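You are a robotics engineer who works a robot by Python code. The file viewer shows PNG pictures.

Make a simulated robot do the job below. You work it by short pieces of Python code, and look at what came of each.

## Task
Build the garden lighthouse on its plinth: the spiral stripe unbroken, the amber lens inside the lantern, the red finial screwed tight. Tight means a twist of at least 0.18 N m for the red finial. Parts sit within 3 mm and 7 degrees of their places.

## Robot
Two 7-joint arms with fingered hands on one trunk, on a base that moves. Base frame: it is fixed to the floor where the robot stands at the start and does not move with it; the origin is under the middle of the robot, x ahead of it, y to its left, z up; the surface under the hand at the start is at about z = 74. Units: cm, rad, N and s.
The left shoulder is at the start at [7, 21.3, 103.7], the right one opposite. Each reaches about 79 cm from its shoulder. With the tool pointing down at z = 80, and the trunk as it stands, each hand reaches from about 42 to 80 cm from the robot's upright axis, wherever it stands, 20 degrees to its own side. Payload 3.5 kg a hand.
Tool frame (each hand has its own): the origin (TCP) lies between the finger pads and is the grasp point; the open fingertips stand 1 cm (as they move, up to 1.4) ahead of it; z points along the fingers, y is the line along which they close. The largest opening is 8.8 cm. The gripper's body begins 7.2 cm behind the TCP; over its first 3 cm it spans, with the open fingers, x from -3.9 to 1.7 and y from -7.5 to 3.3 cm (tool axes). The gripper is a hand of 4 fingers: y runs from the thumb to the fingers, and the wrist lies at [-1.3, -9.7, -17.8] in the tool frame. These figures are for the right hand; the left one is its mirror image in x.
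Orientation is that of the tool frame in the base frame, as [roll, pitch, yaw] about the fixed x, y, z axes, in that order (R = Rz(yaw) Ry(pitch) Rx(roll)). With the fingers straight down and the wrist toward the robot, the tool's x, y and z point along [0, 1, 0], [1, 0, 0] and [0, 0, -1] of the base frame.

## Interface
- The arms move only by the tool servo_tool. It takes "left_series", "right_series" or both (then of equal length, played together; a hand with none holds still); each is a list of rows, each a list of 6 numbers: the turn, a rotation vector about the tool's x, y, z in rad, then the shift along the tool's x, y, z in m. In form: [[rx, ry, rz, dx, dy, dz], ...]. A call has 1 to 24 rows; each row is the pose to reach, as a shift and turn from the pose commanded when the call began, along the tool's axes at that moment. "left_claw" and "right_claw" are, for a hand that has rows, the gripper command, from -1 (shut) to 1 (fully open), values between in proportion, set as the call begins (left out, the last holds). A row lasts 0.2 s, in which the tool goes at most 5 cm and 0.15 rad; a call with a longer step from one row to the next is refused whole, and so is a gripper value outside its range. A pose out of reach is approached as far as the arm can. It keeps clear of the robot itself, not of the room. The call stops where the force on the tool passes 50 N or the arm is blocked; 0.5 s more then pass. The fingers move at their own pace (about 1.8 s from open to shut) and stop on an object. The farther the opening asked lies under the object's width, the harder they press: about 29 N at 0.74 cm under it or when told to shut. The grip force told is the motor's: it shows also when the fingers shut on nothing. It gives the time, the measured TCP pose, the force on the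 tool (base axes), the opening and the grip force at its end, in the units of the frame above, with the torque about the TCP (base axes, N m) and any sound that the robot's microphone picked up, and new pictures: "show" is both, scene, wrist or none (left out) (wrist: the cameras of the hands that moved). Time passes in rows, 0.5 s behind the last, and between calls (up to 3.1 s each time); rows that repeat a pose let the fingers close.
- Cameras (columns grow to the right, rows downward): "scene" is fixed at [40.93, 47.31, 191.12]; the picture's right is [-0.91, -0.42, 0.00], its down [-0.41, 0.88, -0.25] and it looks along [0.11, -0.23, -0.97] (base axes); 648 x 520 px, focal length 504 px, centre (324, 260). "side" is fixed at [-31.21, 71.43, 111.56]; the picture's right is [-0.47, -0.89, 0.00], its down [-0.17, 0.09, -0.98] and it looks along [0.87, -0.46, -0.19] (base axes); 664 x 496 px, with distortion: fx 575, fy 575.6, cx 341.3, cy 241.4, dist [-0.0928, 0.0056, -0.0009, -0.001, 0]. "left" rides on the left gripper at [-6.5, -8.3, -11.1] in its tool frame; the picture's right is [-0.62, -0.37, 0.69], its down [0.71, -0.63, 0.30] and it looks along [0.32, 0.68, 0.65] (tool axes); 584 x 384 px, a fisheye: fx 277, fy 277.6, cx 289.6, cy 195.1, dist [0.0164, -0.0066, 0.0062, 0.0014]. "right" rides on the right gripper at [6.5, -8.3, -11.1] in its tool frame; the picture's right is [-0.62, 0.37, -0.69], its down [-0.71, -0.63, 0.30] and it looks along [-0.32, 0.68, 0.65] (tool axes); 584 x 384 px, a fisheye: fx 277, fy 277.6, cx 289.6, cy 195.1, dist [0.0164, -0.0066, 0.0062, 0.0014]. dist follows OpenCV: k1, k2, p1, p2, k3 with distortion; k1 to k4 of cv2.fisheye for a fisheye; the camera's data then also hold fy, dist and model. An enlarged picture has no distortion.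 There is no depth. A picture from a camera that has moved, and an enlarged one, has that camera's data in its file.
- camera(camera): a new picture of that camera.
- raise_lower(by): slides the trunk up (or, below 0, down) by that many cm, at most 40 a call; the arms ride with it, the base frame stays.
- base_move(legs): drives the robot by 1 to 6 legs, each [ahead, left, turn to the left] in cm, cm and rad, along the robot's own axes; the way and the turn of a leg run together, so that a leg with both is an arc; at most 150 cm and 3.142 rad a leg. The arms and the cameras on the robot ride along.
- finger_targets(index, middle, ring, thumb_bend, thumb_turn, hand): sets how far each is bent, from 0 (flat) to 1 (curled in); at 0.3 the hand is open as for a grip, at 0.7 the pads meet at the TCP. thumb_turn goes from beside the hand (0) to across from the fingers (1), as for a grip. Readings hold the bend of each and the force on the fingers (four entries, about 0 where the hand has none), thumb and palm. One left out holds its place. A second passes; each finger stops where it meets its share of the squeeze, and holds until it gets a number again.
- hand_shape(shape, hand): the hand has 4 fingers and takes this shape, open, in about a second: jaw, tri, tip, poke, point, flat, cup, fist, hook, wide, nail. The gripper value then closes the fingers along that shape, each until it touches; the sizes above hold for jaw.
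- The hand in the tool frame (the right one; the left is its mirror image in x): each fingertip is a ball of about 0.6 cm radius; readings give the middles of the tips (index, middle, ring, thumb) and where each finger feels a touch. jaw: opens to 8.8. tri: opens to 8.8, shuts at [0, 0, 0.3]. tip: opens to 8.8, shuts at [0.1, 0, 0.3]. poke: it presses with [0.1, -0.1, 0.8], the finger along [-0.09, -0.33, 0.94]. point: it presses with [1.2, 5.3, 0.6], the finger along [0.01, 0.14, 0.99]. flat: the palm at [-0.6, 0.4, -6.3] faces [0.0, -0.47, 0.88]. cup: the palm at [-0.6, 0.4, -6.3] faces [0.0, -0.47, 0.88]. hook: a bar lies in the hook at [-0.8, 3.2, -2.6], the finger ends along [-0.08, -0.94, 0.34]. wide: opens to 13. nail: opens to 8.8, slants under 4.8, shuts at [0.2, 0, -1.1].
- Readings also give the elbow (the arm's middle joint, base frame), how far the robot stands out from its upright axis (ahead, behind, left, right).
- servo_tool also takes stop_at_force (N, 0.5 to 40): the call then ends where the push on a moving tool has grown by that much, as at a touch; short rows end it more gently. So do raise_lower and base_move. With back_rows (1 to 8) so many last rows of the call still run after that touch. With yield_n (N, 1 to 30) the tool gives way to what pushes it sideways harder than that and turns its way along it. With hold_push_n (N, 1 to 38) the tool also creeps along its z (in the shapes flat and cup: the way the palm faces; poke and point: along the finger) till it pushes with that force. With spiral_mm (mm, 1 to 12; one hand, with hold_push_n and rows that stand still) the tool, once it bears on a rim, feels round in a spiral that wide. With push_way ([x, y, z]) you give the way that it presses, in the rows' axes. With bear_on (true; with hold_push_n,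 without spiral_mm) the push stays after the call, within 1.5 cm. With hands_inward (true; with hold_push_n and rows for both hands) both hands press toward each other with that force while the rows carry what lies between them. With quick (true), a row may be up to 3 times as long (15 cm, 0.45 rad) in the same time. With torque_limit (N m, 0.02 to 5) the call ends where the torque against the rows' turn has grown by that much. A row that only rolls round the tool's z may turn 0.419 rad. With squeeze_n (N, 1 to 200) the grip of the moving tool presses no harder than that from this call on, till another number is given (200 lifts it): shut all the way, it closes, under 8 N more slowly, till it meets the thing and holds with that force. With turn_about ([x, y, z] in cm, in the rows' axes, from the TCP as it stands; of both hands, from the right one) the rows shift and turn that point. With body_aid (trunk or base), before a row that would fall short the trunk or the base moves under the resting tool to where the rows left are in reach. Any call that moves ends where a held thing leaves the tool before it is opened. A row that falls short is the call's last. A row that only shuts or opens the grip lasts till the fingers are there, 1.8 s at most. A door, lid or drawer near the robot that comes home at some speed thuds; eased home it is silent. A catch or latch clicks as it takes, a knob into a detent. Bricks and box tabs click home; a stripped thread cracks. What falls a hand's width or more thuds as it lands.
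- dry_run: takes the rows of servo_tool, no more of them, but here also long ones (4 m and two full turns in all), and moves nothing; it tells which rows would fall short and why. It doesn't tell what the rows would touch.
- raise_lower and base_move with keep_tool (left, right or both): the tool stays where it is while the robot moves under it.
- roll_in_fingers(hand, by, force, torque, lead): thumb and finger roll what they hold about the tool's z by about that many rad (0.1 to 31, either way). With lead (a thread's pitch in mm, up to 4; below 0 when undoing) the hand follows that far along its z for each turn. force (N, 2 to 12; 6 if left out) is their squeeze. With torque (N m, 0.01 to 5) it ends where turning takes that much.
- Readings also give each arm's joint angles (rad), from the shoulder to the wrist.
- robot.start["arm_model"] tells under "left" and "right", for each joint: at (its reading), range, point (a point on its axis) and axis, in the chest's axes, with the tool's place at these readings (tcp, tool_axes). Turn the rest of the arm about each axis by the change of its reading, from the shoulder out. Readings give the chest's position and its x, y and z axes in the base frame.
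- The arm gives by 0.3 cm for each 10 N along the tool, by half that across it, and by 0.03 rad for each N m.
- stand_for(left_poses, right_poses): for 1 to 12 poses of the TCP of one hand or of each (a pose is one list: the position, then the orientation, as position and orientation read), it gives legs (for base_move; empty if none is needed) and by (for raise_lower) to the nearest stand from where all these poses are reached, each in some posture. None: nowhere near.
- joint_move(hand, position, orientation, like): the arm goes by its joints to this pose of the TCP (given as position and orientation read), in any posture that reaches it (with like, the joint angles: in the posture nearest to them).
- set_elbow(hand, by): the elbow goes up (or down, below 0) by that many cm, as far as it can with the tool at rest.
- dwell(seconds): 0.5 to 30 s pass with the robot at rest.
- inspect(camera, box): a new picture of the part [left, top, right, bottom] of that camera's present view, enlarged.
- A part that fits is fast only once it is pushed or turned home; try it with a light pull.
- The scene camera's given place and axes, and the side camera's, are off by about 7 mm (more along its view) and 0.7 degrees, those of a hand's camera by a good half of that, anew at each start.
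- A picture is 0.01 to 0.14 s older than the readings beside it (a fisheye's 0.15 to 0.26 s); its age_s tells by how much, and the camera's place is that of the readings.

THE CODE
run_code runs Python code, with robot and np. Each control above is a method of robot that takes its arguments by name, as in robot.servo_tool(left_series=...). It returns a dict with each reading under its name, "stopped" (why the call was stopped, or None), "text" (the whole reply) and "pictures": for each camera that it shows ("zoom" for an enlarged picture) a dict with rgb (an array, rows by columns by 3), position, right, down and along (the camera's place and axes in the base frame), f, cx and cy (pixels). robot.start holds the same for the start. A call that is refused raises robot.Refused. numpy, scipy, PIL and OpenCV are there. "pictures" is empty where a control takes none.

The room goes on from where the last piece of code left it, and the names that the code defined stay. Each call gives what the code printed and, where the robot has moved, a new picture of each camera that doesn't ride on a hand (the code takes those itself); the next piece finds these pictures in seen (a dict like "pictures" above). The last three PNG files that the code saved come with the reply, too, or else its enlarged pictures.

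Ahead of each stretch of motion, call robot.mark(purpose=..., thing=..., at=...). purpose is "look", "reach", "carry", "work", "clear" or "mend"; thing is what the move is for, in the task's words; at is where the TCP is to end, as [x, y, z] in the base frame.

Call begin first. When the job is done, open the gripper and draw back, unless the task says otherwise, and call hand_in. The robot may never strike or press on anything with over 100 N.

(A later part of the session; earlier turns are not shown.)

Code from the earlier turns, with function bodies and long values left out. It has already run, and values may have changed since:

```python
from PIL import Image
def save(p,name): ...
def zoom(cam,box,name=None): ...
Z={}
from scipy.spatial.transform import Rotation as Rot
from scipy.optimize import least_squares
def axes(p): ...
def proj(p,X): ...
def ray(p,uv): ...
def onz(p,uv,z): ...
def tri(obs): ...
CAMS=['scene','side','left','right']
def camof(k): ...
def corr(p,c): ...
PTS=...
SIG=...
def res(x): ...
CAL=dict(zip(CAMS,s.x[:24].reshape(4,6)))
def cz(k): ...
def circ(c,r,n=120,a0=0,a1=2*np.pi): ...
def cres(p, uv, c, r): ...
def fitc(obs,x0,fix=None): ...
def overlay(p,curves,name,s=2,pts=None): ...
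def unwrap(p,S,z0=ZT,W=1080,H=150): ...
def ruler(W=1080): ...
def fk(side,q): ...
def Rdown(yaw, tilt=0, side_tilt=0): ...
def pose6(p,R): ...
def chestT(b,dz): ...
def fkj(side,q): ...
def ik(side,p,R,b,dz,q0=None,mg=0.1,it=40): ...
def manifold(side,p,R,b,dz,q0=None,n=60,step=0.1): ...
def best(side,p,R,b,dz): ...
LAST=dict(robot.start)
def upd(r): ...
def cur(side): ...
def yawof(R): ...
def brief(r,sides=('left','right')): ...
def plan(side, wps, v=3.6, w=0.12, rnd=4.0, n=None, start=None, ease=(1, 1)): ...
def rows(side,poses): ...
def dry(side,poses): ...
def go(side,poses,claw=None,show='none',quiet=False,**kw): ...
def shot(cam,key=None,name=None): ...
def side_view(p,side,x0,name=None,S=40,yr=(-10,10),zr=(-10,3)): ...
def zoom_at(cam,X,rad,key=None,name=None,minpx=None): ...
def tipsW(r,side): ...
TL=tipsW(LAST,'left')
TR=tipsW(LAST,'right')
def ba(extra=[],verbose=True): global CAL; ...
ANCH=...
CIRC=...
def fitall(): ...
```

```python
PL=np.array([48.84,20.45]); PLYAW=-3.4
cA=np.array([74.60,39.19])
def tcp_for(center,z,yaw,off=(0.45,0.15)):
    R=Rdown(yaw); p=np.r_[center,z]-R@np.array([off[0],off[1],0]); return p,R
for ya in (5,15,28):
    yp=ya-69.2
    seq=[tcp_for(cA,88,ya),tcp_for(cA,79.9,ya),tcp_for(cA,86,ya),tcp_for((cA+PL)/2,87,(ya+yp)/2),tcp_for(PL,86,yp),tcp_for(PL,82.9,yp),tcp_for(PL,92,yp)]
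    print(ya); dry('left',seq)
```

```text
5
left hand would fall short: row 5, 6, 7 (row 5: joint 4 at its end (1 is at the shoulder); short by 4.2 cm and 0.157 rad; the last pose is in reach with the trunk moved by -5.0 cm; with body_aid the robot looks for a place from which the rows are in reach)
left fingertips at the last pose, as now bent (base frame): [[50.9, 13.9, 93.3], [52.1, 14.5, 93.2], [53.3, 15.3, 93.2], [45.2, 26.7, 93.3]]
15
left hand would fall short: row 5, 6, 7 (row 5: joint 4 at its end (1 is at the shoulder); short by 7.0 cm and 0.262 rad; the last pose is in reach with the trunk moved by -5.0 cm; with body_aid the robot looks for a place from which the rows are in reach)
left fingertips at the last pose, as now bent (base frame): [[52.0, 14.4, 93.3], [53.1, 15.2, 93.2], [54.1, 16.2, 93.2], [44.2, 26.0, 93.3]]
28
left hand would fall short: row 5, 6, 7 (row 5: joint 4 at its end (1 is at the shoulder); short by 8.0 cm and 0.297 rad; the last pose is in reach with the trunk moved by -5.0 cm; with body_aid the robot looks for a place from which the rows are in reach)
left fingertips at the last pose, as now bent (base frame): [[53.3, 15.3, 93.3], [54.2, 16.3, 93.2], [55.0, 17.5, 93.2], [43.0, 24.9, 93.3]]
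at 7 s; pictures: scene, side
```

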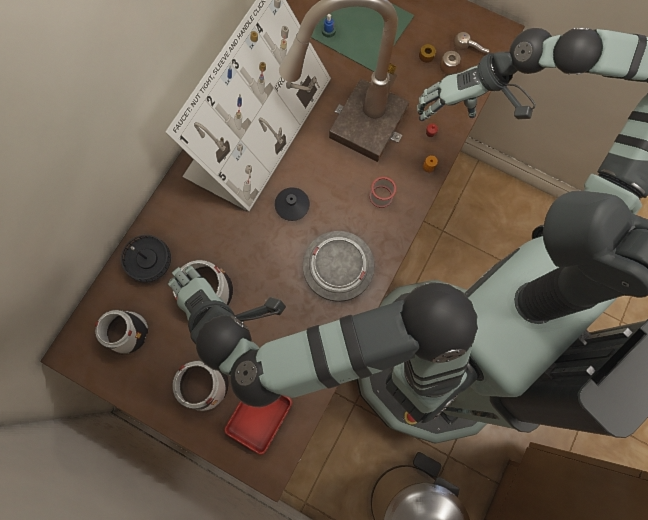

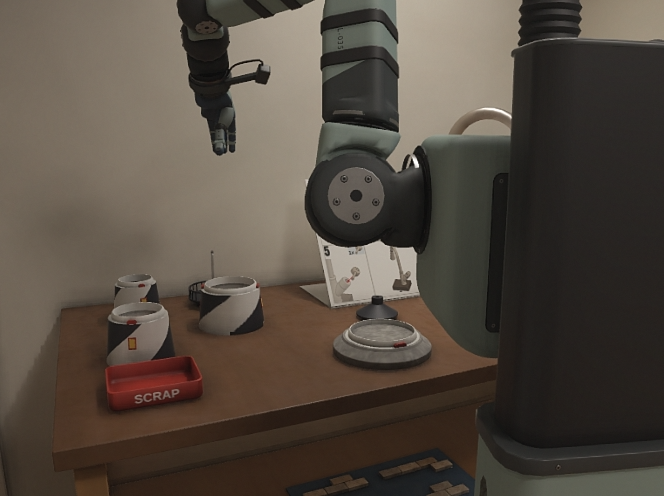

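```python
def dryq(side,poses):
    t=robot.dry_run(**{side+'_series':rows(side,poses)})['text'].split('\n')[0]; return t[:200]
def sh(seq,dz): return [(p-np.array([0,0,dz]),R) for p,R in seq]
cB=np.array([64.90,58.20]); cC=np.array([86.46,55.36]); cG=np.array([90.14,38.37])
def job(c,zg,ya,zp,yp,lift=5):
    return [tcp_for(c,zg+8,ya),tcp_for(c,zg,ya),tcp_for(c,zg+6,ya),tcp_for((c+PL)/2,zp+lift,(ya+yp)/2),tcp_for(PL,zp+lift,yp),tcp_for(PL,zp,yp),tcp_for(PL,zp+lift,yp)]
for dz in (0,8,15,22):
    for ya,d in ((-75,110.8),(-95,110.8),(0,-69.2),(20,-69.2),(-20,-69.2)):
        print('A',dz,ya,dryq('left',sh(job(cA,79.9,ya,82.9,ya+d,4),dz)))
```

```text
A 0 -75 left hand would fall short: row 5 (row 5: the arm would meet the robot's body; short by 15.5 cm and 0.96 rad; another posture of the arm reaches the last pose; with body_aid the robot looks for a plac
A 0 -95 left hand would fall short: row 5 (row 5: the arm would meet the robot's body; short by 11.3 cm and 0.681 rad; another posture of the arm reaches the last pose; with body_aid the robot looks for a pla
A 0 0 left hand would fall short: row 5, 6, 7 (row 5: joint 4 at its end (1 is at the shoulder); short by 1.1 cm and 0.035 rad; the last pose is in reach with the trunk moved by -5.0 cm; with body_aid the r
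A 0 20 left hand would fall short: row 5, 6, 7 (row 5: joint 4 at its end (1 is at the shoulder); short by 7.3 cm and 0.279 rad; the last pose is in reach with the trunk moved by -10.0 cm; with body_aid the 
A 0 -20 every row is in reach
A 8 -75 left hand would fall short: row 5 (row 5: the arm would meet the robot's body; short by 14.1 cm and 0.855 rad; another posture of the arm reaches the last pose; with body_aid the robot looks for a pla
A 8 -95 left hand would fall short: row 5 (row 5: the arm would meet the robot's body; short by 10.7 cm and 0.646 rad; another posture of the arm reaches the last pose; with body_aid the robot looks for a pla
A 8 0 every row is in reach
A 8 20 left hand would fall short: row 5, 7 (row 5: joint 4 at its end (1 is at the shoulder); short by 4.4 cm and 0.157 rad; the last pose is in reach with the trunk moved by 5.0 cm; with body_aid the robot
A 8 -20 every row is in reach
A 15 -75 left hand would fall short: row 5 (row 5: the arm would meet the robot's body; short by 10.0 cm and 0.628 rad; another posture of the arm reaches the last pose; with body_aid the robot looks for a pla
A 15 -95 left hand would fall short: row 5 (row 5: the arm would meet the robot's body; short by 8.7 cm and 0.541 rad; another posture of the arm reaches the last pose; with body_aid the robot looks for a plac
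A 15 0 every row is in reach
A 15 20 every row is in reach
A 15 -20 every row is in reach
A 22 -75 every row is in reach
A 22 -95 every row is in reach
A 22 0 every row is in reach
A 22 20 every row is in reach
A 22 -20 every row is in reach
at 7 s; pictures: scene, side
```

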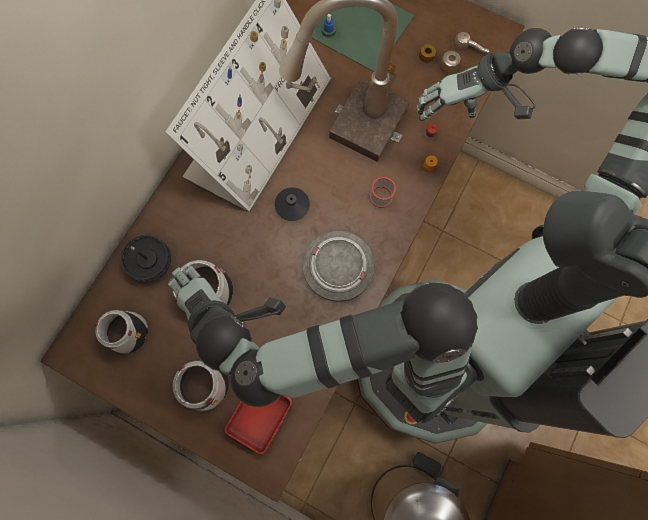

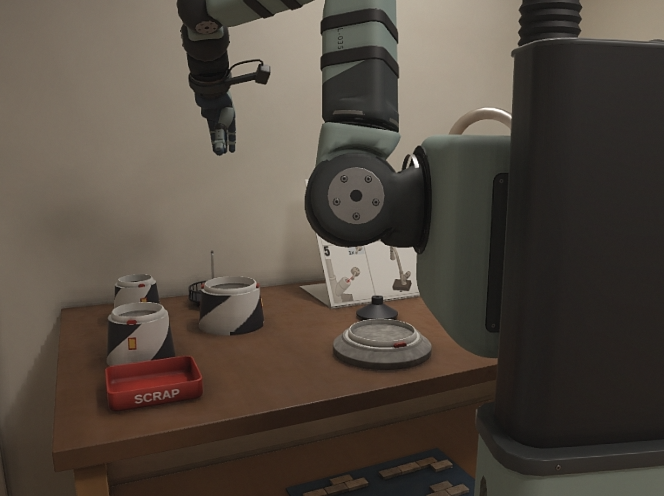

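```python
def ok(seq,dz): 
    t=dryq('left',sh(seq,dz)); return 'OK' if t.startswith('every') else t[28:110]
for nm,c,zg,zp,d in (('B',cB,79.9,90.4,17.6),('C',cC,80.3,98.3,-13.7),('G',cG,84,109.5,0)):
    for dz in (0,10,20):
        for ya in (-70,-40,-10,15,40,70):
            if nm!='B' and (dz==20 or abs(ya)==70): continue
            print(nm,dz,ya,ok(job(c,zg,ya,zp,ya+d,4),dz))
```

```text
B 0 -70 row 5, 6, 7 (row 5: the arm would meet the robot's body; short by 10.9 cm and 0.08
B 0 -40 row 5, 6, 7 (row 5: the arm would meet the robot's body; short by 17.4 cm and 0.12
B 0 -10 row 4, 5, 6, 7 (row 4: the arm would meet the robot's body; short by 3.1 cm and 0.
B 0 15 row 4, 5, 6, 7 (row 4: the arm would meet the robot's body; short by 8.7 cm and 0.
B 0 40 row 4, 5, 6, 7 (row 4: the arm would meet the robot's body; short by 13.5 cm and 0
B 0 70 row 4 (row 4: the arm would meet the robot's body; short by 15.0 cm and 0.105 rad;
B 10 -70 row 5, 6, 7 (row 5: joint 4 at its end (1 is at the shoulder); short by 11.3 cm an
B 10 -40 row 5, 6, 7 (row 5: joint 4 at its end (1 is at the shoulder); short by 19.7 cm an
B 10 -10 row 4, 5, 6, 7 (row 4: joint 4 at its end (1 is at the shoulder); short by 4.1 cm 
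B 10 15 row 4, 5, 6, 7 (row 4: joint 4 at its end (1 is at the shoulder); short by 4.4 cm 
B 10 40 row 4 (row 4: the arm would meet the robot's body; short by 7.9 cm and 0.052 rad; 
B 10 70 OK
B 20 -70 OK
B 20 -40 row 5, 6, 7 (row 5: joint 4 at its end (1 is at the shoulder); short by 13.3 cm an
B 20 -10 row 5 (row 5: joint 4 at its end (1 is at the shoulder); short by 16.3 cm and 0.12
B 20 15 OK
B 20 40 OK
B 20 70 OK
C 0 -40 row 5, 6, 7 (row 5: the arm would meet the robot's body; short by 12.4 cm and 0.05
C 0 -10 row 5, 6, 7 (row 5: the arm would meet the robot's body; short by 20.9 cm and 0.10
C 0 15 row 5, 6, 7 (row 5: the arm would meet the robot's body; short by 25.4 cm and 0.12
C 0 40 row 4 (row 4: the arm would meet the robot's body; short by 5.4 cm and 0.017 rad; 
C 10 -40 row 2, 3, 5, 6, 7 (row 2: the arm is stretched; short by 7.1 cm and 0.0 rad; the l
C 10 -10 row 5, 6, 7 (row 5: the arm would meet the robot's body; short by 16.1 cm and 0.07
C 10 15 row 5, 6, 7 (row 5: the arm would meet the robot's body; short by 14.7 cm and 0.07
C 10 40 OK
G 0 -40 row 5, 6, 7 (row 5: the arm would meet the robot's body; short by 13.1 cm and 0.0 
G 0 -10 row 5, 6, 7 (row 5: the arm would meet the robot's body; short by 19.9 cm and 0.0 
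G 0 15 row 5, 6, 7 (row 5: the arm would meet the robot's body; short by 21.0 cm and 0.0 
G 0 40 row 4, 5, 6, 7 (row 4: the arm would meet the robot's body; short by 10.3 cm and 0
G 10 -40 row 2 (row 2: the arm is stretched; short by 0.9 cm and 0.0 rad; another posture o
G 10 -10 row 5, 6, 7 (row 5: the arm would meet the robot's body; short by 21.4 cm and 0.0 
G 10 15 row 5, 6, 7 (row 5: the arm would meet the robot's body; short by 19.2 cm and 0.0 
G 10 40 row 4 (row 4: the arm would meet the robot's body; short by 12.6 cm and 0.0 rad; a
at 7 s; pictures: scene, side
```

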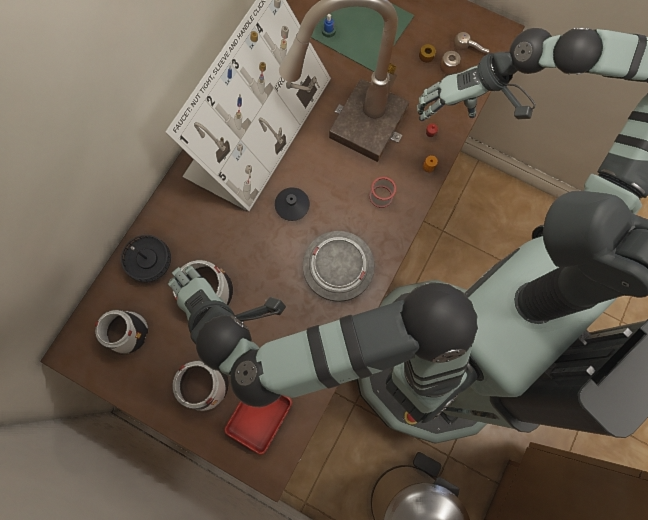

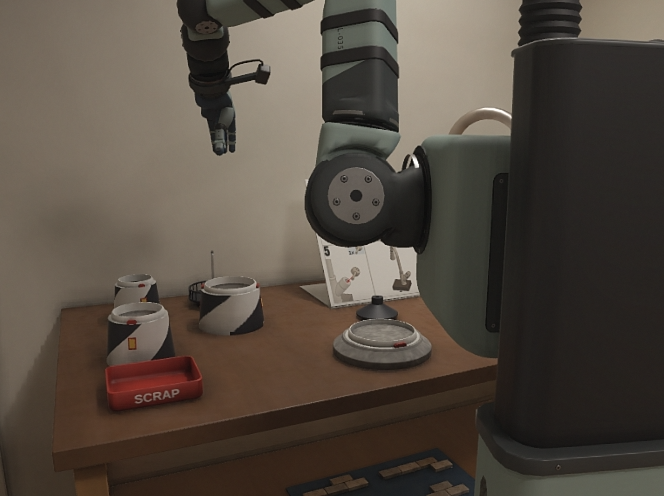

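```python
def job2(c,zg,ya,zp,yp,lift=4,m=1.5):
    mid=(c+PL)/2; back=PL+np.array([-m*0.8,m*0.6])
    return [tcp_for(c,zg+8,ya),tcp_for(c,zg,ya),tcp_for(c,zg+6,ya),tcp_for(mid+[4,-3],zp+lift,yp),tcp_for(PL,zp+lift,yp),tcp_for(PL,zp,yp),tcp_for(back,zp,yp),tcp_for(PL,zp+lift+2,yp)]
for dz in (9,12):
    for ya in (-23,-10): print('A',dz,ya,ok(job2(cA,79.9,ya,82.9,ya-69.2),dz))
    for ya in (20,35,50): print('B',dz,ya,ok(job2(cB,79.9,ya,90.4,ya+17.6),dz))
    for ya in (35,45,55): print('C',dz,ya,ok(job2(cC,80.3,ya,98.3,ya-13.7),dz))
    for ya,yp in ((10,30),(10,50),(10,70),(10,-80)): print('G',dz,ya,yp,ok(job2(cG,84,ya,109.5,yp),dz))
```

```text
A 9 -23 OK
A 9 -10 OK
B 9 20 row 4 (row 4: the arm would meet the robot's body; short by 7.8 cm and 0.105 rad; 
B 9 35 row 4 (row 4: the arm would meet the robot's body; short by 9.0 cm and 0.122 rad; 
B 9 50 row 4 (row 4: the arm would meet the robot's body; short by 10.1 cm and 0.122 rad;
C 9 35 OK
C 9 45 OK
C 9 55 row 4 (row 4: the arm would meet the robot's body; short by 2.3 cm and 0.017 rad; 
G 9 10 30 OK
G 9 10 50 row 4, 8 (row 4: the arm would meet the robot's body; short by 9.6 cm and 0.209 ra
G 9 10 70 row 4, 5, 6, 7, 8 (row 4: the arm would meet the robot's body; short by 8.3 cm and
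G 9 10 -80 row 5, 6, 7, 8 (row 5: the arm would meet the robot's body; short by 3.5 cm and 0.
A 12 -23 OK
A 12 -10 OK
B 12 20 row 4 (row 4: the arm would meet the robot's body; short by 5.0 cm and 0.07 rad; a
B 12 35 row 4 (row 4: the arm would meet the robot's body; short by 5.7 cm and 0.087 rad; 
B 12 50 row 4 (row 4: the arm would meet the robot's body; short by 6.0 cm and 0.087 rad; 
C 12 35 OK
C 12 45 OK
C 12 55 OK
G 12 10 30 OK
G 12 10 50 row 4 (row 4: the arm would meet the robot's body; short by 6.6 cm and 0.157 rad; 
G 12 10 70 row 4 (row 4: the arm would meet the robot's body; short by 7.2 cm and 0.262 rad; 
G 12 10 -80 row 5, 6, 7, 8 (row 5: the arm would meet the robot's body; short by 2.8 cm and 0.
at 7 s; pictures: scene, side
```

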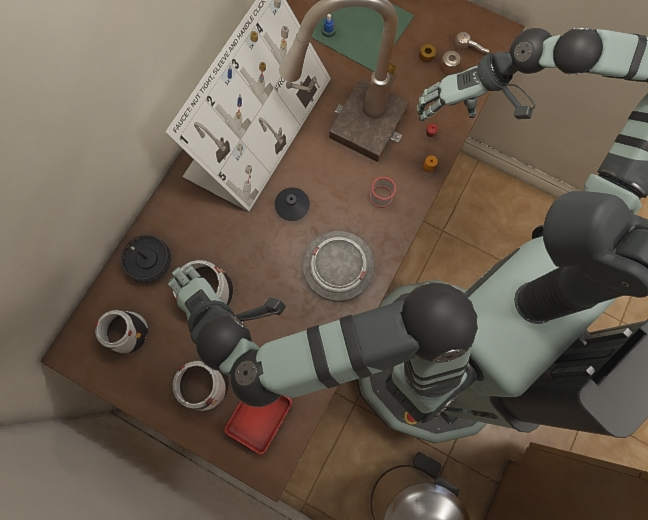

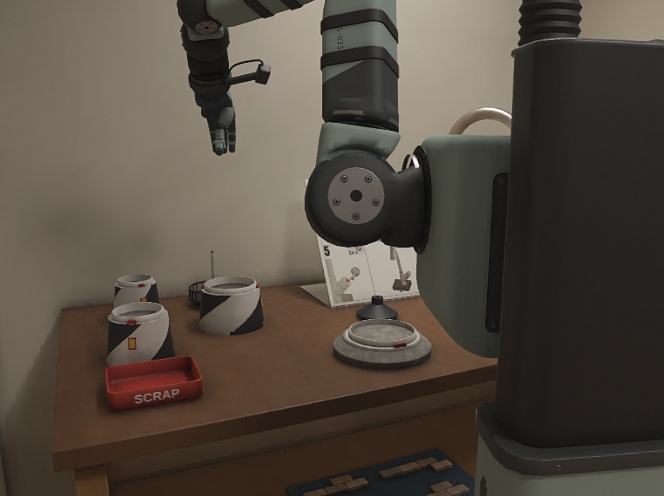

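```python
YA=-20
ps=plan('left',[tcp_for(cA,92,YA),tcp_for(cA,85,YA)])
print(dryq('left',ps))
robot.mark(purpose='reach',thing='bottom tower section',at=[74.3,38.8,79.9])
go('left',ps)
zoom_at('left',[74.6,39.2,81],8.5,'l_2A','z1.png')
shot('left','l_2','z2.png')
overlay(cz('l_2A'),[circ([*cA,82.7],4.72),circ([*cA,81.7],5.6),circ([*cA,74.2],6.4)],'z1.png',pts=tipsW(LAST,'left'))
zoom_at('right',[74.6,39.2,84],11,'r_2A','z3.png');
```

```text
every row is in reach
t 9.8 stopped: None | base [10.34, 23.07, -0.404] chest z 103.68
  left [74.2  38.83 84.98] yaw -20.1 lean [-0.23 -0.04] F [0.2, -0.2, -0.3] M [-0.02, -0.02, 0.02] w 12.97 grip 0.0 [0.1, 0.0, 0.0, 0.0, 0.0, 0.1]
     q [2.279, 0.009, -0.852, 1.78, -0.822, 0.079, -0.119] elbow [47.71, 32.73, 121.52]
at 10 s; pictures: scene, side, z2.png, z1.png, z3.png
```

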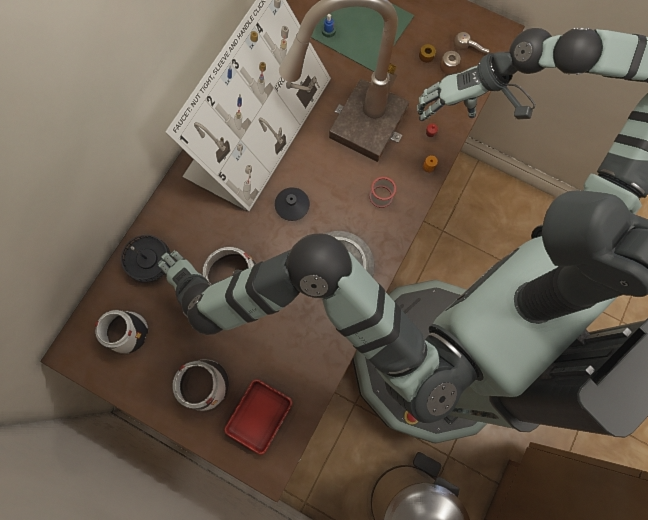

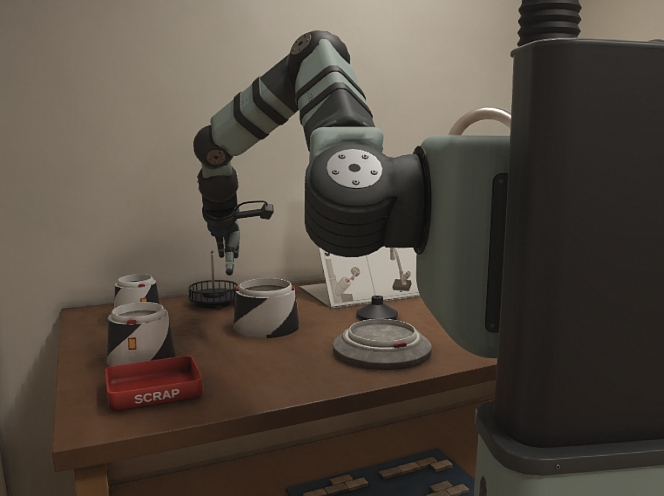

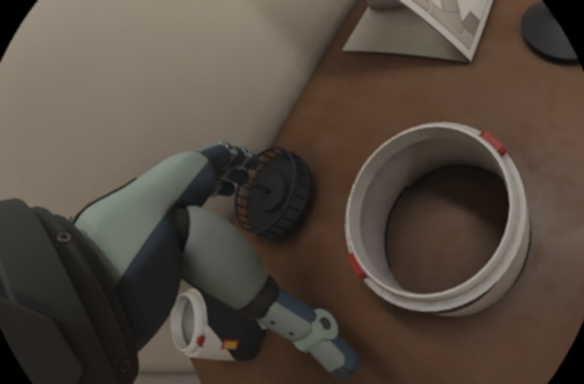

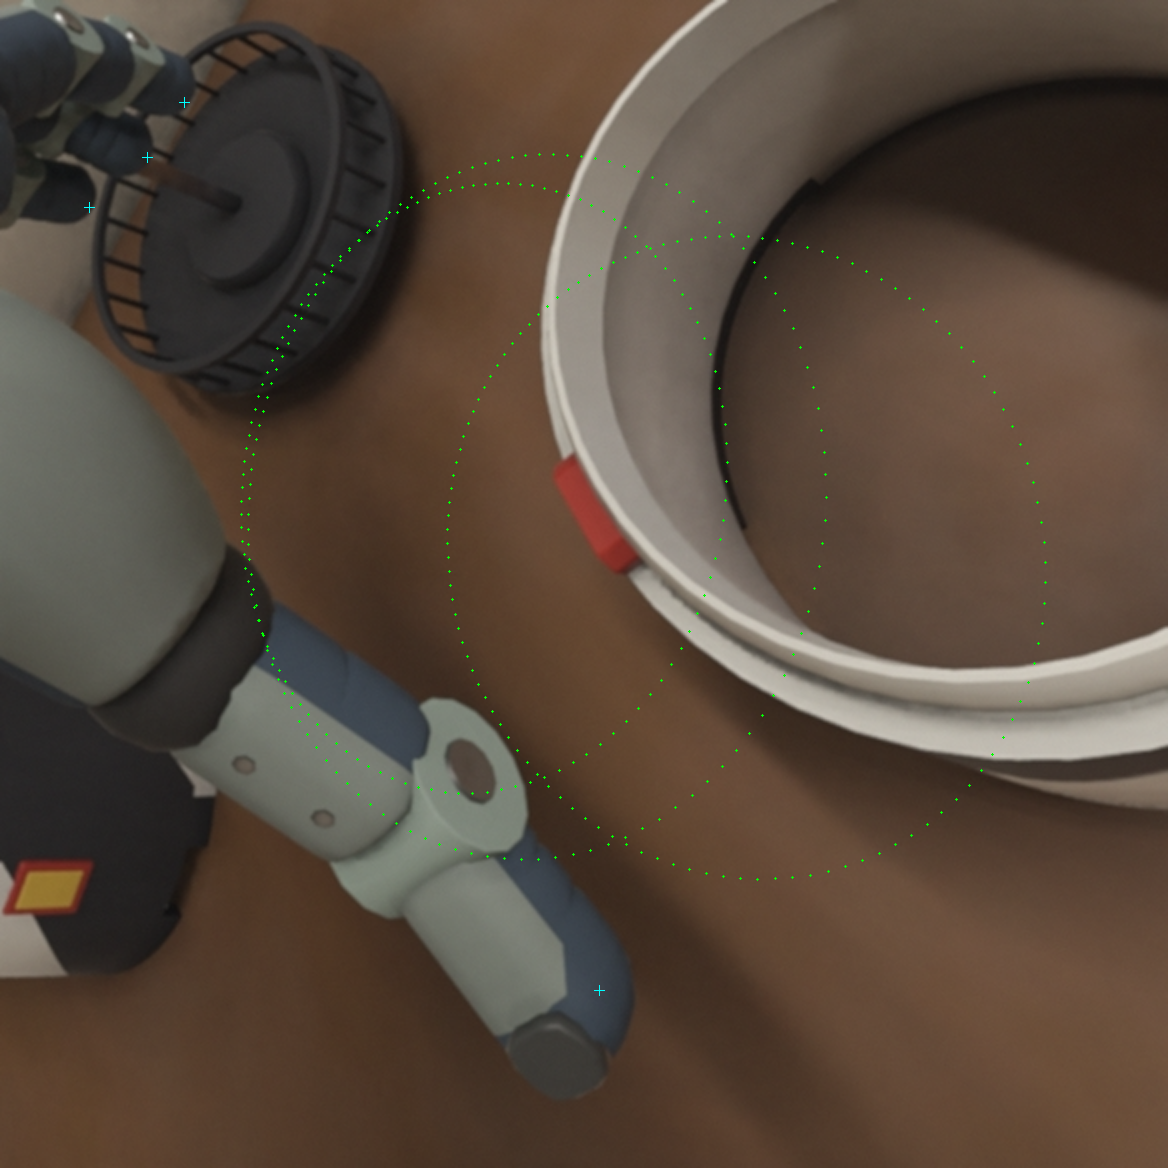

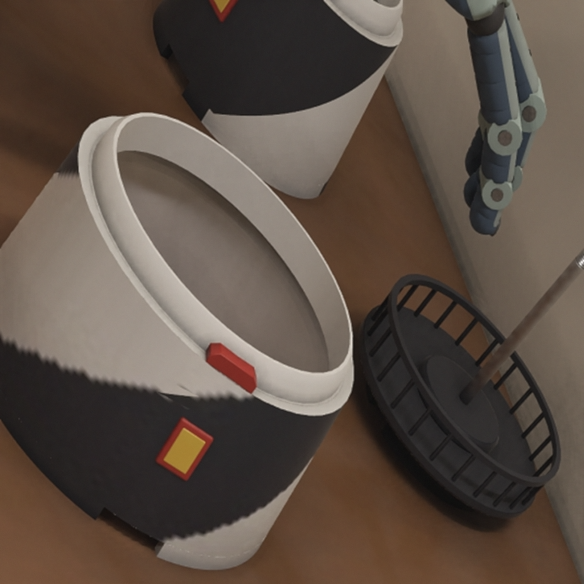

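```python
zoom_at('left',[70,33,80],8.5,'l_2B','z1.png')
zoom_at('side',[70,33,78],8.5,'si_2A','z2.png')
a=robot.start['pictures']['scene']['rgb'].astype(int); b=shot('scene')['rgb'].astype(int)
Image.fromarray(np.clip(np.abs(a-b)*3,0,255).astype('uint8')).save('z3.png')
```

```text
at 10 s; pictures: z1.png, z2.png, z3.png
```

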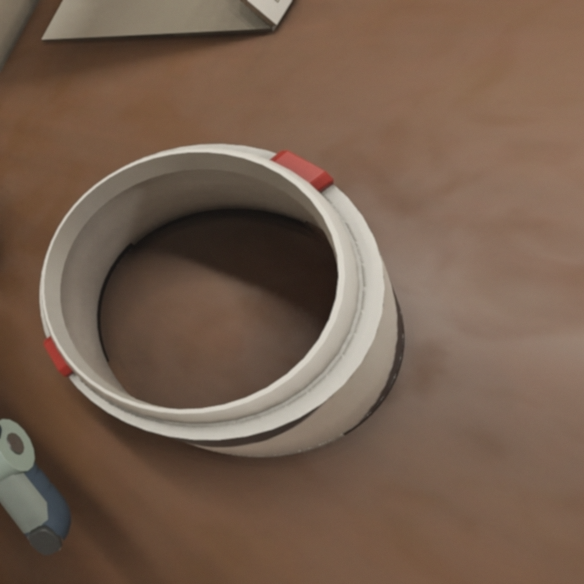

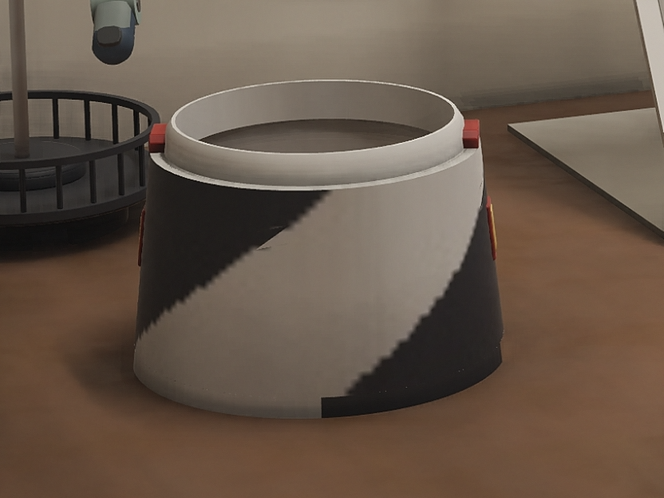

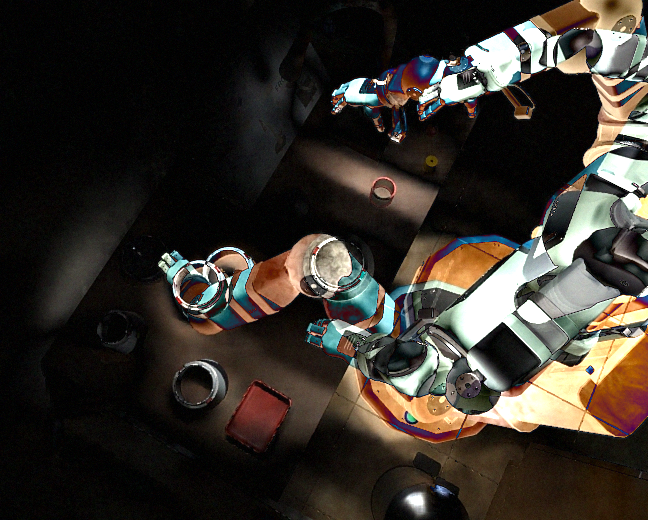

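```python
PTS['rodfoot']+=[('l_2A',(116,102)),('r_2A',(468,397))]
PTS['Cw']+=[('l_2A',(24,444))]
PTS['poster']+=[('l_2B',(276,26))]
PTS['A2l1']=[('l_2B',(300,165)),('si_2A',(472,121)),('r_2A',(232,361))]
PTS['A2l2']=[('l_2B',(57,355)),('si_2A',(159,126)),('l_2A',(296,256))]
PTS['A2w']=[('si_2A',(492,231)),('r_2A',(186,449))]
PTS['fb']=PTS['fb'][:2]
W=ba(ANCH)
CIRC['A2_in']=([('l_2B',[(45,290),(200,152),(338,280),(180,407),(90,195),(295,360)]),('si_2A',[(173,120),(315,81),(457,112),(315,152)]),('r_2A',[(114,150),(140,115),(349,345),(315,372),(250,170)])],[70,33.5,82.7,4.7])
CIRC['A2_sh']=([('l_2B',[(200,144),(384,290),(200,441),(330,397),(110,414),(365,225)]),('si_2A',[(315,190),(200,180),(430,176),(482,145),(149,152)]),('r_2A',[(79,160),(310,415),(353,380),(130,290)])],[70,33.5,81.7,5.6])
CIRC['A2_b']=([('si_2A',[(320,418),(200,407),(440,399),(133,368),(501,358)]),('l_2B',[(270,457),(347,435),(404,340)]),('r_2A',[(210,571),(98,517),(160,558)])],[70,33.5,74.2,6.4])
fitall()
d=W['A2l2']-W['A2l1']; print('lug dir',np.degrees(np.arctan2(d[1],d[0])),(W['A2l2']+W['A2l1'])/2)
d=W['Pl2']-W['Pl1']; print('plinth lug dir',np.degrees(np.arctan2(d[1],d[0])))
```

```text
scene [0.29 0.05 0.01] [-0.46  0.25  0.05]
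side [0.07 0.12 0.69] [0.35 0.44 0.03]
left [-0.34 -0.13 -0.59] [0.33 0.13 0.15]
right [ 0.4   0.31 -0.56] [ 0.11 -0.19  0.03]
rod [90.02 38.33 86.12] [1.2 0.4 0.9 0.2 2.4 0.4]
Al1 [72.3  34.36 82.33] [2.3 3.  1.8 1.  0.7 1.8]
Al2 [76.67 44.03 82.43] [0.2 0.2 0.3]
Aw [72.1  33.73 78.7 ] [0.4 1.5 0.3 1.4 1.8 0.2]
Cl [82.81 54.61 82.27] [0.2 0.1 0.4]
Cw [82.07 54.58 78.8 ] [0.4 0.5 0.2]
Bl [60.75 59.74 82.28] [0.8 0.9 0.7]
Bw [60.11 60.09 78.69] [0.3 1.8 1.1]
roof [65.54 11.16 78.42] [0.7 0.2 1.3 1.2 0.4 0.9]
poster [74.28 17.29 74.74] [1.7 2.1 1.8 1.3 1.  1.5]
Pl1 [42.8  20.82 77.69] [1.7 1.2 1.2 1.5]
Pl2 [54.87 20.09 77.58] [0.7 0.6 3.2]
fin [ 42.1  -21.4   77.86] [0.5 0.2 0.3]
lens [ 38.97 -12.46  77.69] [0.4 0.9 0.6]
fb [51.17 -8.46 77.69] [0.4 0.4]
rodfoot [90.09 38.34 77.09] [1.6 0.5 0.9 0.1 0.7 0.8]
A2l1 [67.77 28.79 82.35] [0.3 3.  5.1]
A2l2 [72.05 38.48 82.48] [0.8 0.6 0.2]
A2w [67.58 28.24 78.6 ] [2.6 2.2]
known r_hand [ 0.02 -0.11  0.02]
known r_hand [-0.04  0.01 -0.06]
known r_hand [-0.05 -0.04 -0.07]
known r_hand [0.06 0.02 0.03]
known l_hand [0.15 0.   0.24]
known l_hand [ 0.1  -0.08  0.14]
known l_hand [ 0.02 -0.05  0.03]
known l_hand [-0.28  0.06 -0.09]
known si_h1 [ 0.03  0.1  -0.03]
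known si_h1 [-0.   -0.   -0.04]
known sc_rh [-0.09 -0.08  0.04]
known sc_rh [ 0.06 -0.01 -0.01]
A_in [74.65 39.13 82.76  4.72] 2.0
A_sh [74.61 39.15 81.74  5.61] 1.59
A_b [74.54 39.2  74.23  6.32] 1.35
B_sh [64.9  58.16 81.77  4.78] 1.77
C_sh [86.42 55.29 81.82  4.  ] 1.03
P_in [48.81 20.45 78.19  5.52] 1.89
P_sh [48.81 20.45 77.26  6.39] 0.75
G_rail [90.12 38.34 78.17  5.36] 0.77
A2_in [70.   33.62 82.74  4.73] 1.39
A2_sh [70.01 33.64 81.72  5.63] 1.88
A2_b [70.02 33.65 74.26  6.41] 1.73
lug dir 66.1745087951149 [69.91 33.63 82.41]
plinth lug dir -3.4564950802506247
at 10 s; pictures: none, as the robot has not moved
```

```python
cA=np.array([70.01,33.64]); PL=np.array([48.81,20.45]); PLYAW=-3.45; AYAW=66.0
ps=plan('left',[tcp_for(cA,83.2,YA)],v=2.5)
robot.mark(purpose='reach',thing='bottom tower section',at=[69.7,33.3,79.9])
go('left',ps)
zoom_at('left',[*cA,81],8.5,'l_3A')
overlay(cz('l_3A'),[circ([*cA,82.74],4.72),circ([*cA,81.72],5.6),circ([*cA,74.23],6.4)],'z1.png',s=1,pts=tipsW(LAST,'left'))
zoom_at('right',[66,34,84],12,'r_3A')
side_view(cz('r_3A'),'left',0,'z2.png',zr=(-8,6));
print(LAST['left_fingertips'])
```

```text
t 11.3 stopped: None | base [10.34, 23.07, -0.404] chest z 103.68
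  left [69.63 33.47 83.27] yaw -20.1 lean [-0.18 -0.06] F [0.3, -0.1, -0.1] M [0.0, 0.0, 0.01] w 12.97 grip 0.2 [0.0, 0.1, 0.1, 0.0, 0.0, 0.0]
     q [2.309, -0.173, -0.752, 2.005, -0.757, 0.223, -0.079] elbow [44.95, 27.83, 121.93]
[[-0.47, 6.99, -1.27], [0.92, 7.19, -1.05], [2.31, 7.12, -1.42], [0.01, -7.15, -1.26]]
at 11 s; pictures: scene, side, z1.png, z2.png
```

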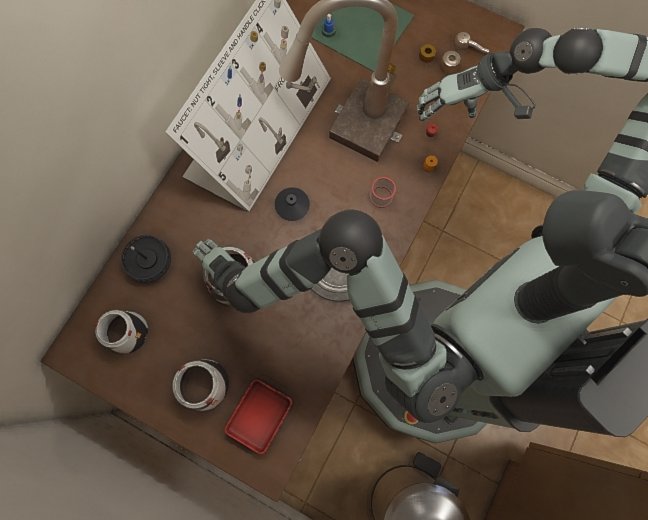

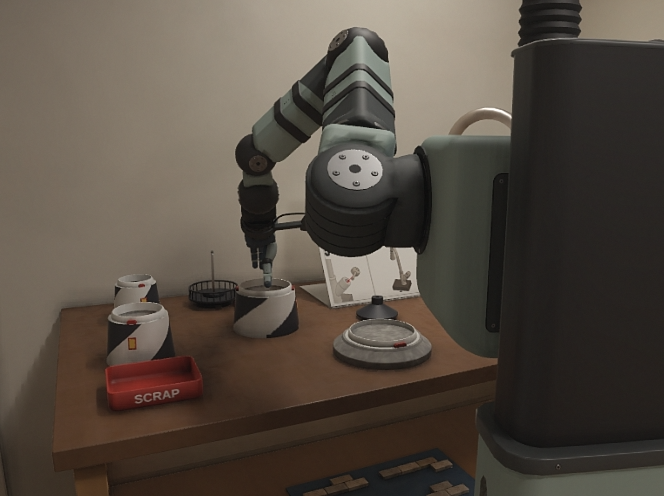

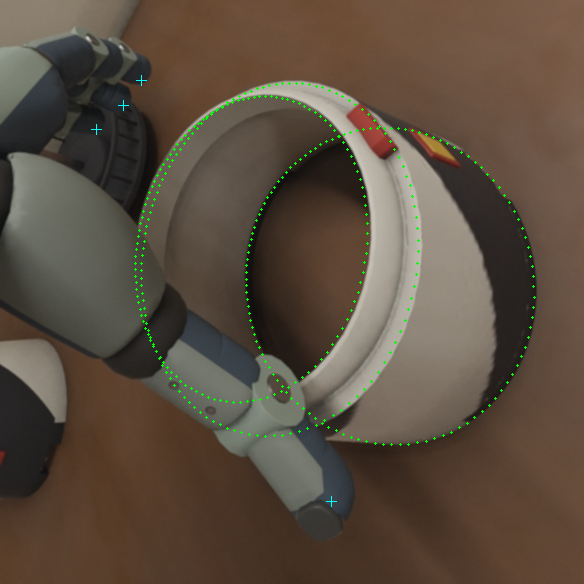

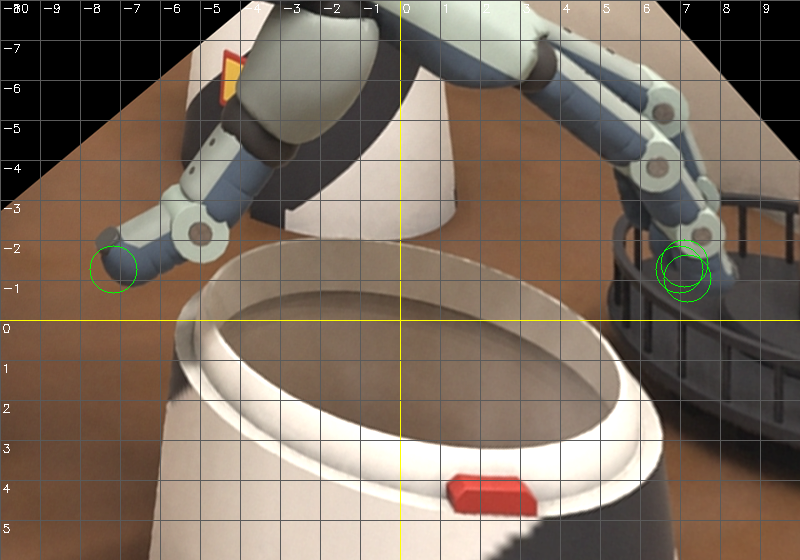

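```python
def tcp_for(center,z,yaw,off=(0.45,0.15),tilt=0):
    R=Rdown(yaw,tilt); p=np.r_[center,z]-Rdown(yaw)@np.array([off[0],off[1],0]); return p,R
ps=plan('left',[tcp_for(cA,80.5,YA,(0.45,0.45),-1.5)],n=3)
r=go('left',ps,stop_at_force=4)
if not r['stopped']:
    r=upd(robot.servo_tool(left_series=[[0]*6]*2,left_claw=-1,squeeze_n=15)); brief(r,('left',)); print(r['text'])
zoom_at('right',[66,34,82],12,'r_4A')
side_view(cz('r_4A'),'left',0,'z2.png',zr=(-8,6))
zoom_at('left',[*cA,81],9.5,'l_4A')
overlay(cz('l_4A'),[circ([*cA,82.74],4.72),circ([*cA,81.72],5.6),circ([*cA,74.23],6.4)],'z1.png',s=1,pts=tipsW(LAST,'left'))
```

```text
t 12.8 stopped: None | base [10.34, 23.07, -0.404] chest z 103.68
  left [69.41 33.15 80.49] yaw -19.6 lean [-0.93  0.39] F [-0.9, -0.1, -0.2] M [0.0, 0.01, -0.01] w 12.97 grip 0.1 [0.0, 0.0, 0.0, 0.0, 0.1, 0.0]
     q [2.244, -0.162, -0.721, 1.993, -0.724, 0.274, -0.061] elbow [46.39, 27.66, 120.3]
t 14.1 stopped: None | base [10.34, 23.07, -0.404] chest z 103.69
  left [69.42 33.2  80.62] yaw -19.6 lean [-0.82  0.35] F [1.0, -0.2, 2.6] M [0.0, 0.07, 0.04] w 11.77 grip 15.4 [6.5, 2.5, 1.6, 0.0, 10.1, 0.0]
     q [2.246, -0.164, -0.721, 1.995, -0.724, 0.274, -0.061] elbow [46.33, 27.65, 120.2]
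clock: 14.1
left_position: [69.42, 33.2, 80.62]
left_orientation: [-3.126, -0.001, 1.229]
left_contact_force: [1.0, -0.2, 2.6]
left_mean force: [-0.04, -0.31, 0.55]
left_moment: [0.0, 0.07, 0.04]
left_gripper_width: 11.77
left_finger_force: 15.4
left_shape: wide
left_bend: [0.24, 0.23, 0.24, 0.0, 1.0]
left_finger forces: [6.5, 2.5, 1.6, 0.0, 10.1, 0.0]
left_fingertips: [[-0.46, 5.89, -0.41], [0.87, 6.07, -0.44], [2.24, 5.78, -0.4], [-0.04, -6.72, -0.93]]
left_touch: [[-0.47, 5.47, -0.75], [1.03, 5.57, -0.3], [2.29, 5.25, -0.33], [0.12, -4.84, -1.8]]
left_joint angles: [2.246, -0.164, -0.721, 1.995, -0.724, 0.274, -0.061]
left_elbow: [46.33, 27.65, 120.2]
right_position: [40.22, -10.71, 101.02]
right_orientation: [3.136, 0.003, 2.036]
right_contact_force: [1.4, 0.7, 0.7]
right_mean force: [0.07, -0.05, 0.18]
right_moment: [0.0, 0.02, 0.03]
right_gripper_width: 8.75
right_finger_force: 0.1
right_shape: jaw
right_bend: [0.3, 0.3, 0.3, 0.3, 0.97]
right_finger forces: [0.0, 0.1, 0.0, 0.0, 0.0, 0.0]
right_fingertips: [[0.44, 4.91, 0.06], [-0.88, 4.99, 0.26], [-2.3, 4.99, -0.04], [-0.02, -4.99, 0.08]]
right_joint angles: [2.707, 1.056, 1.011, 2.138, 0.974, -0.508, -1.133]
right_elbow: [6.26, -24.93, 118.15]
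left joints allow a turn about the tool's z of: [1.92, -0.349]
trunk travel left (down, up): [-60.1, 23.9]
robot x, y, heading: [10.34, 23.07, -0.404]
stands out: [57.7, 26.5, 37.5, 53.1]
chest position: [10.32, 22.73, 103.69]
chest axes: [[0.9189, -0.3945, -0.0026], [0.3945, 0.9189, 0.0008], [0.002, -0.0018, 1.0]]
at 14 s; pictures: scene, side, z2.png, z1.png
```

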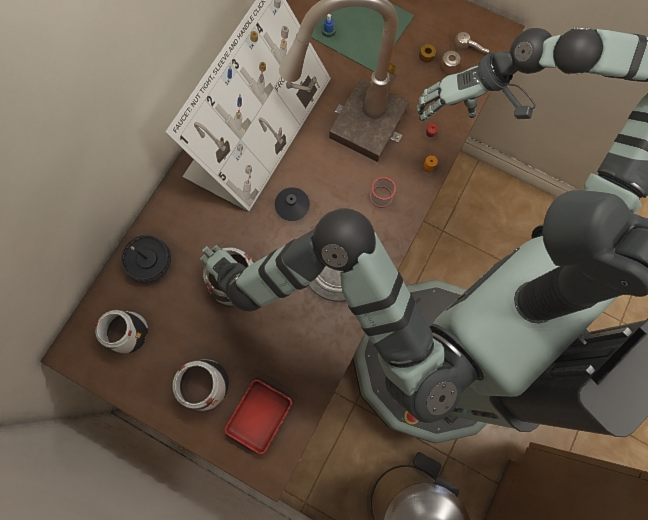

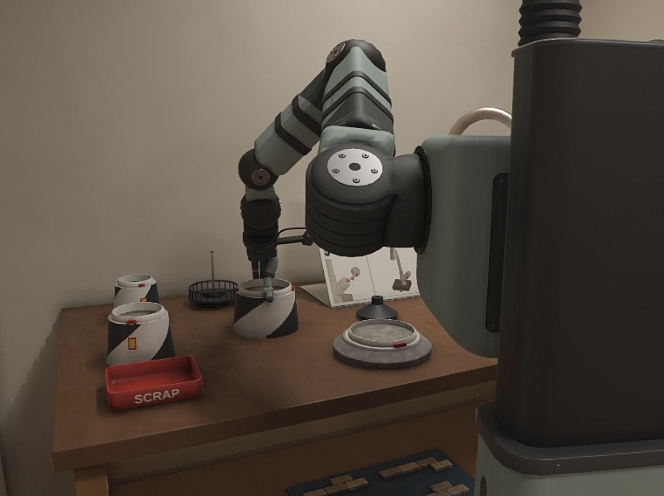

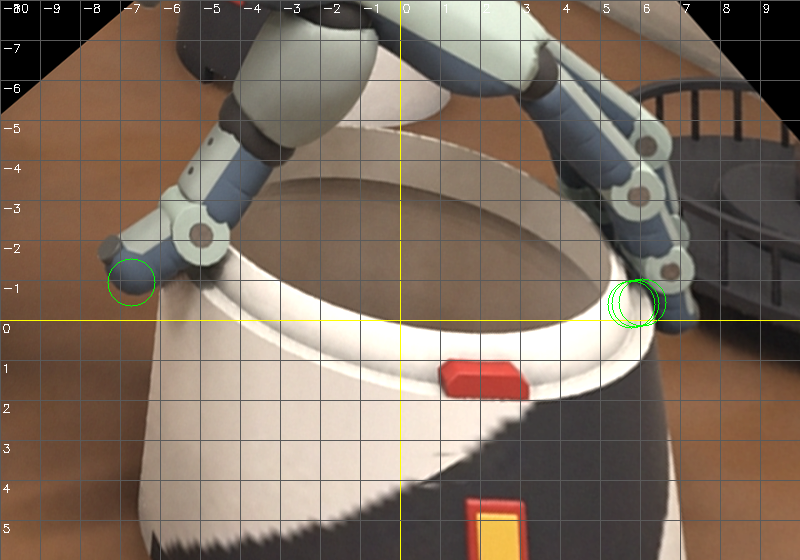

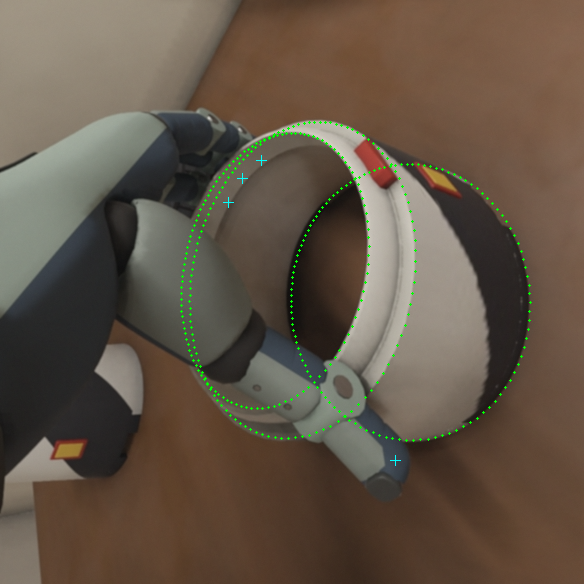

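```python
p,R=cur('left')
robot.mark(purpose='carry',thing='bottom tower section',at=[48.7,20.9,83.6])
r=go('left',[(p+[0,0,z],R) for z in (0.2,0.5,0.9,1.3,1.5,1.5,1.5)]); print(r.get('left_mean force'),r.get('left_touch'),r['left_fingertips'])
zoom_at('right',[66,34,82],12,'r_5A')
side_view(cz('r_5A'),'left',0,'z2.png',zr=(-6,10))
zoom_at('side',[70,33,79],9,'si_5A','z1.png');
```

```text
t 15.8 stopped: None | base [10.34, 23.07, -0.404] chest z 103.68
  left [69.35 33.11 82.02] yaw -19.6 lean [-0.93  0.39] F [-0.4, 0.4, -2.1] M [-0.04, 0.0, -0.01] w 10.32 grip 15.0 [10.7, 6.1, 3.3, 0.0, 18.7, 0.0]
     q [2.285, -0.176, -0.731, 1.998, -0.73, 0.236, -0.056] elbow [45.77, 27.25, 121.31]
[-0.09, 0.29, -1.43] [[-0.52, 5.22, -0.5], [0.89, 5.41, 0.01], [2.19, 5.1, -0.17], [-0.01, -5.76, -0.57]] [[-0.56, 5.6, -0.1], [0.95, 5.67, -0.07], [2.28, 5.43, -0.29], [-0.11, -6.04, -0.42]]
at 16 s; pictures: scene, side, z2.png, z1.png
```

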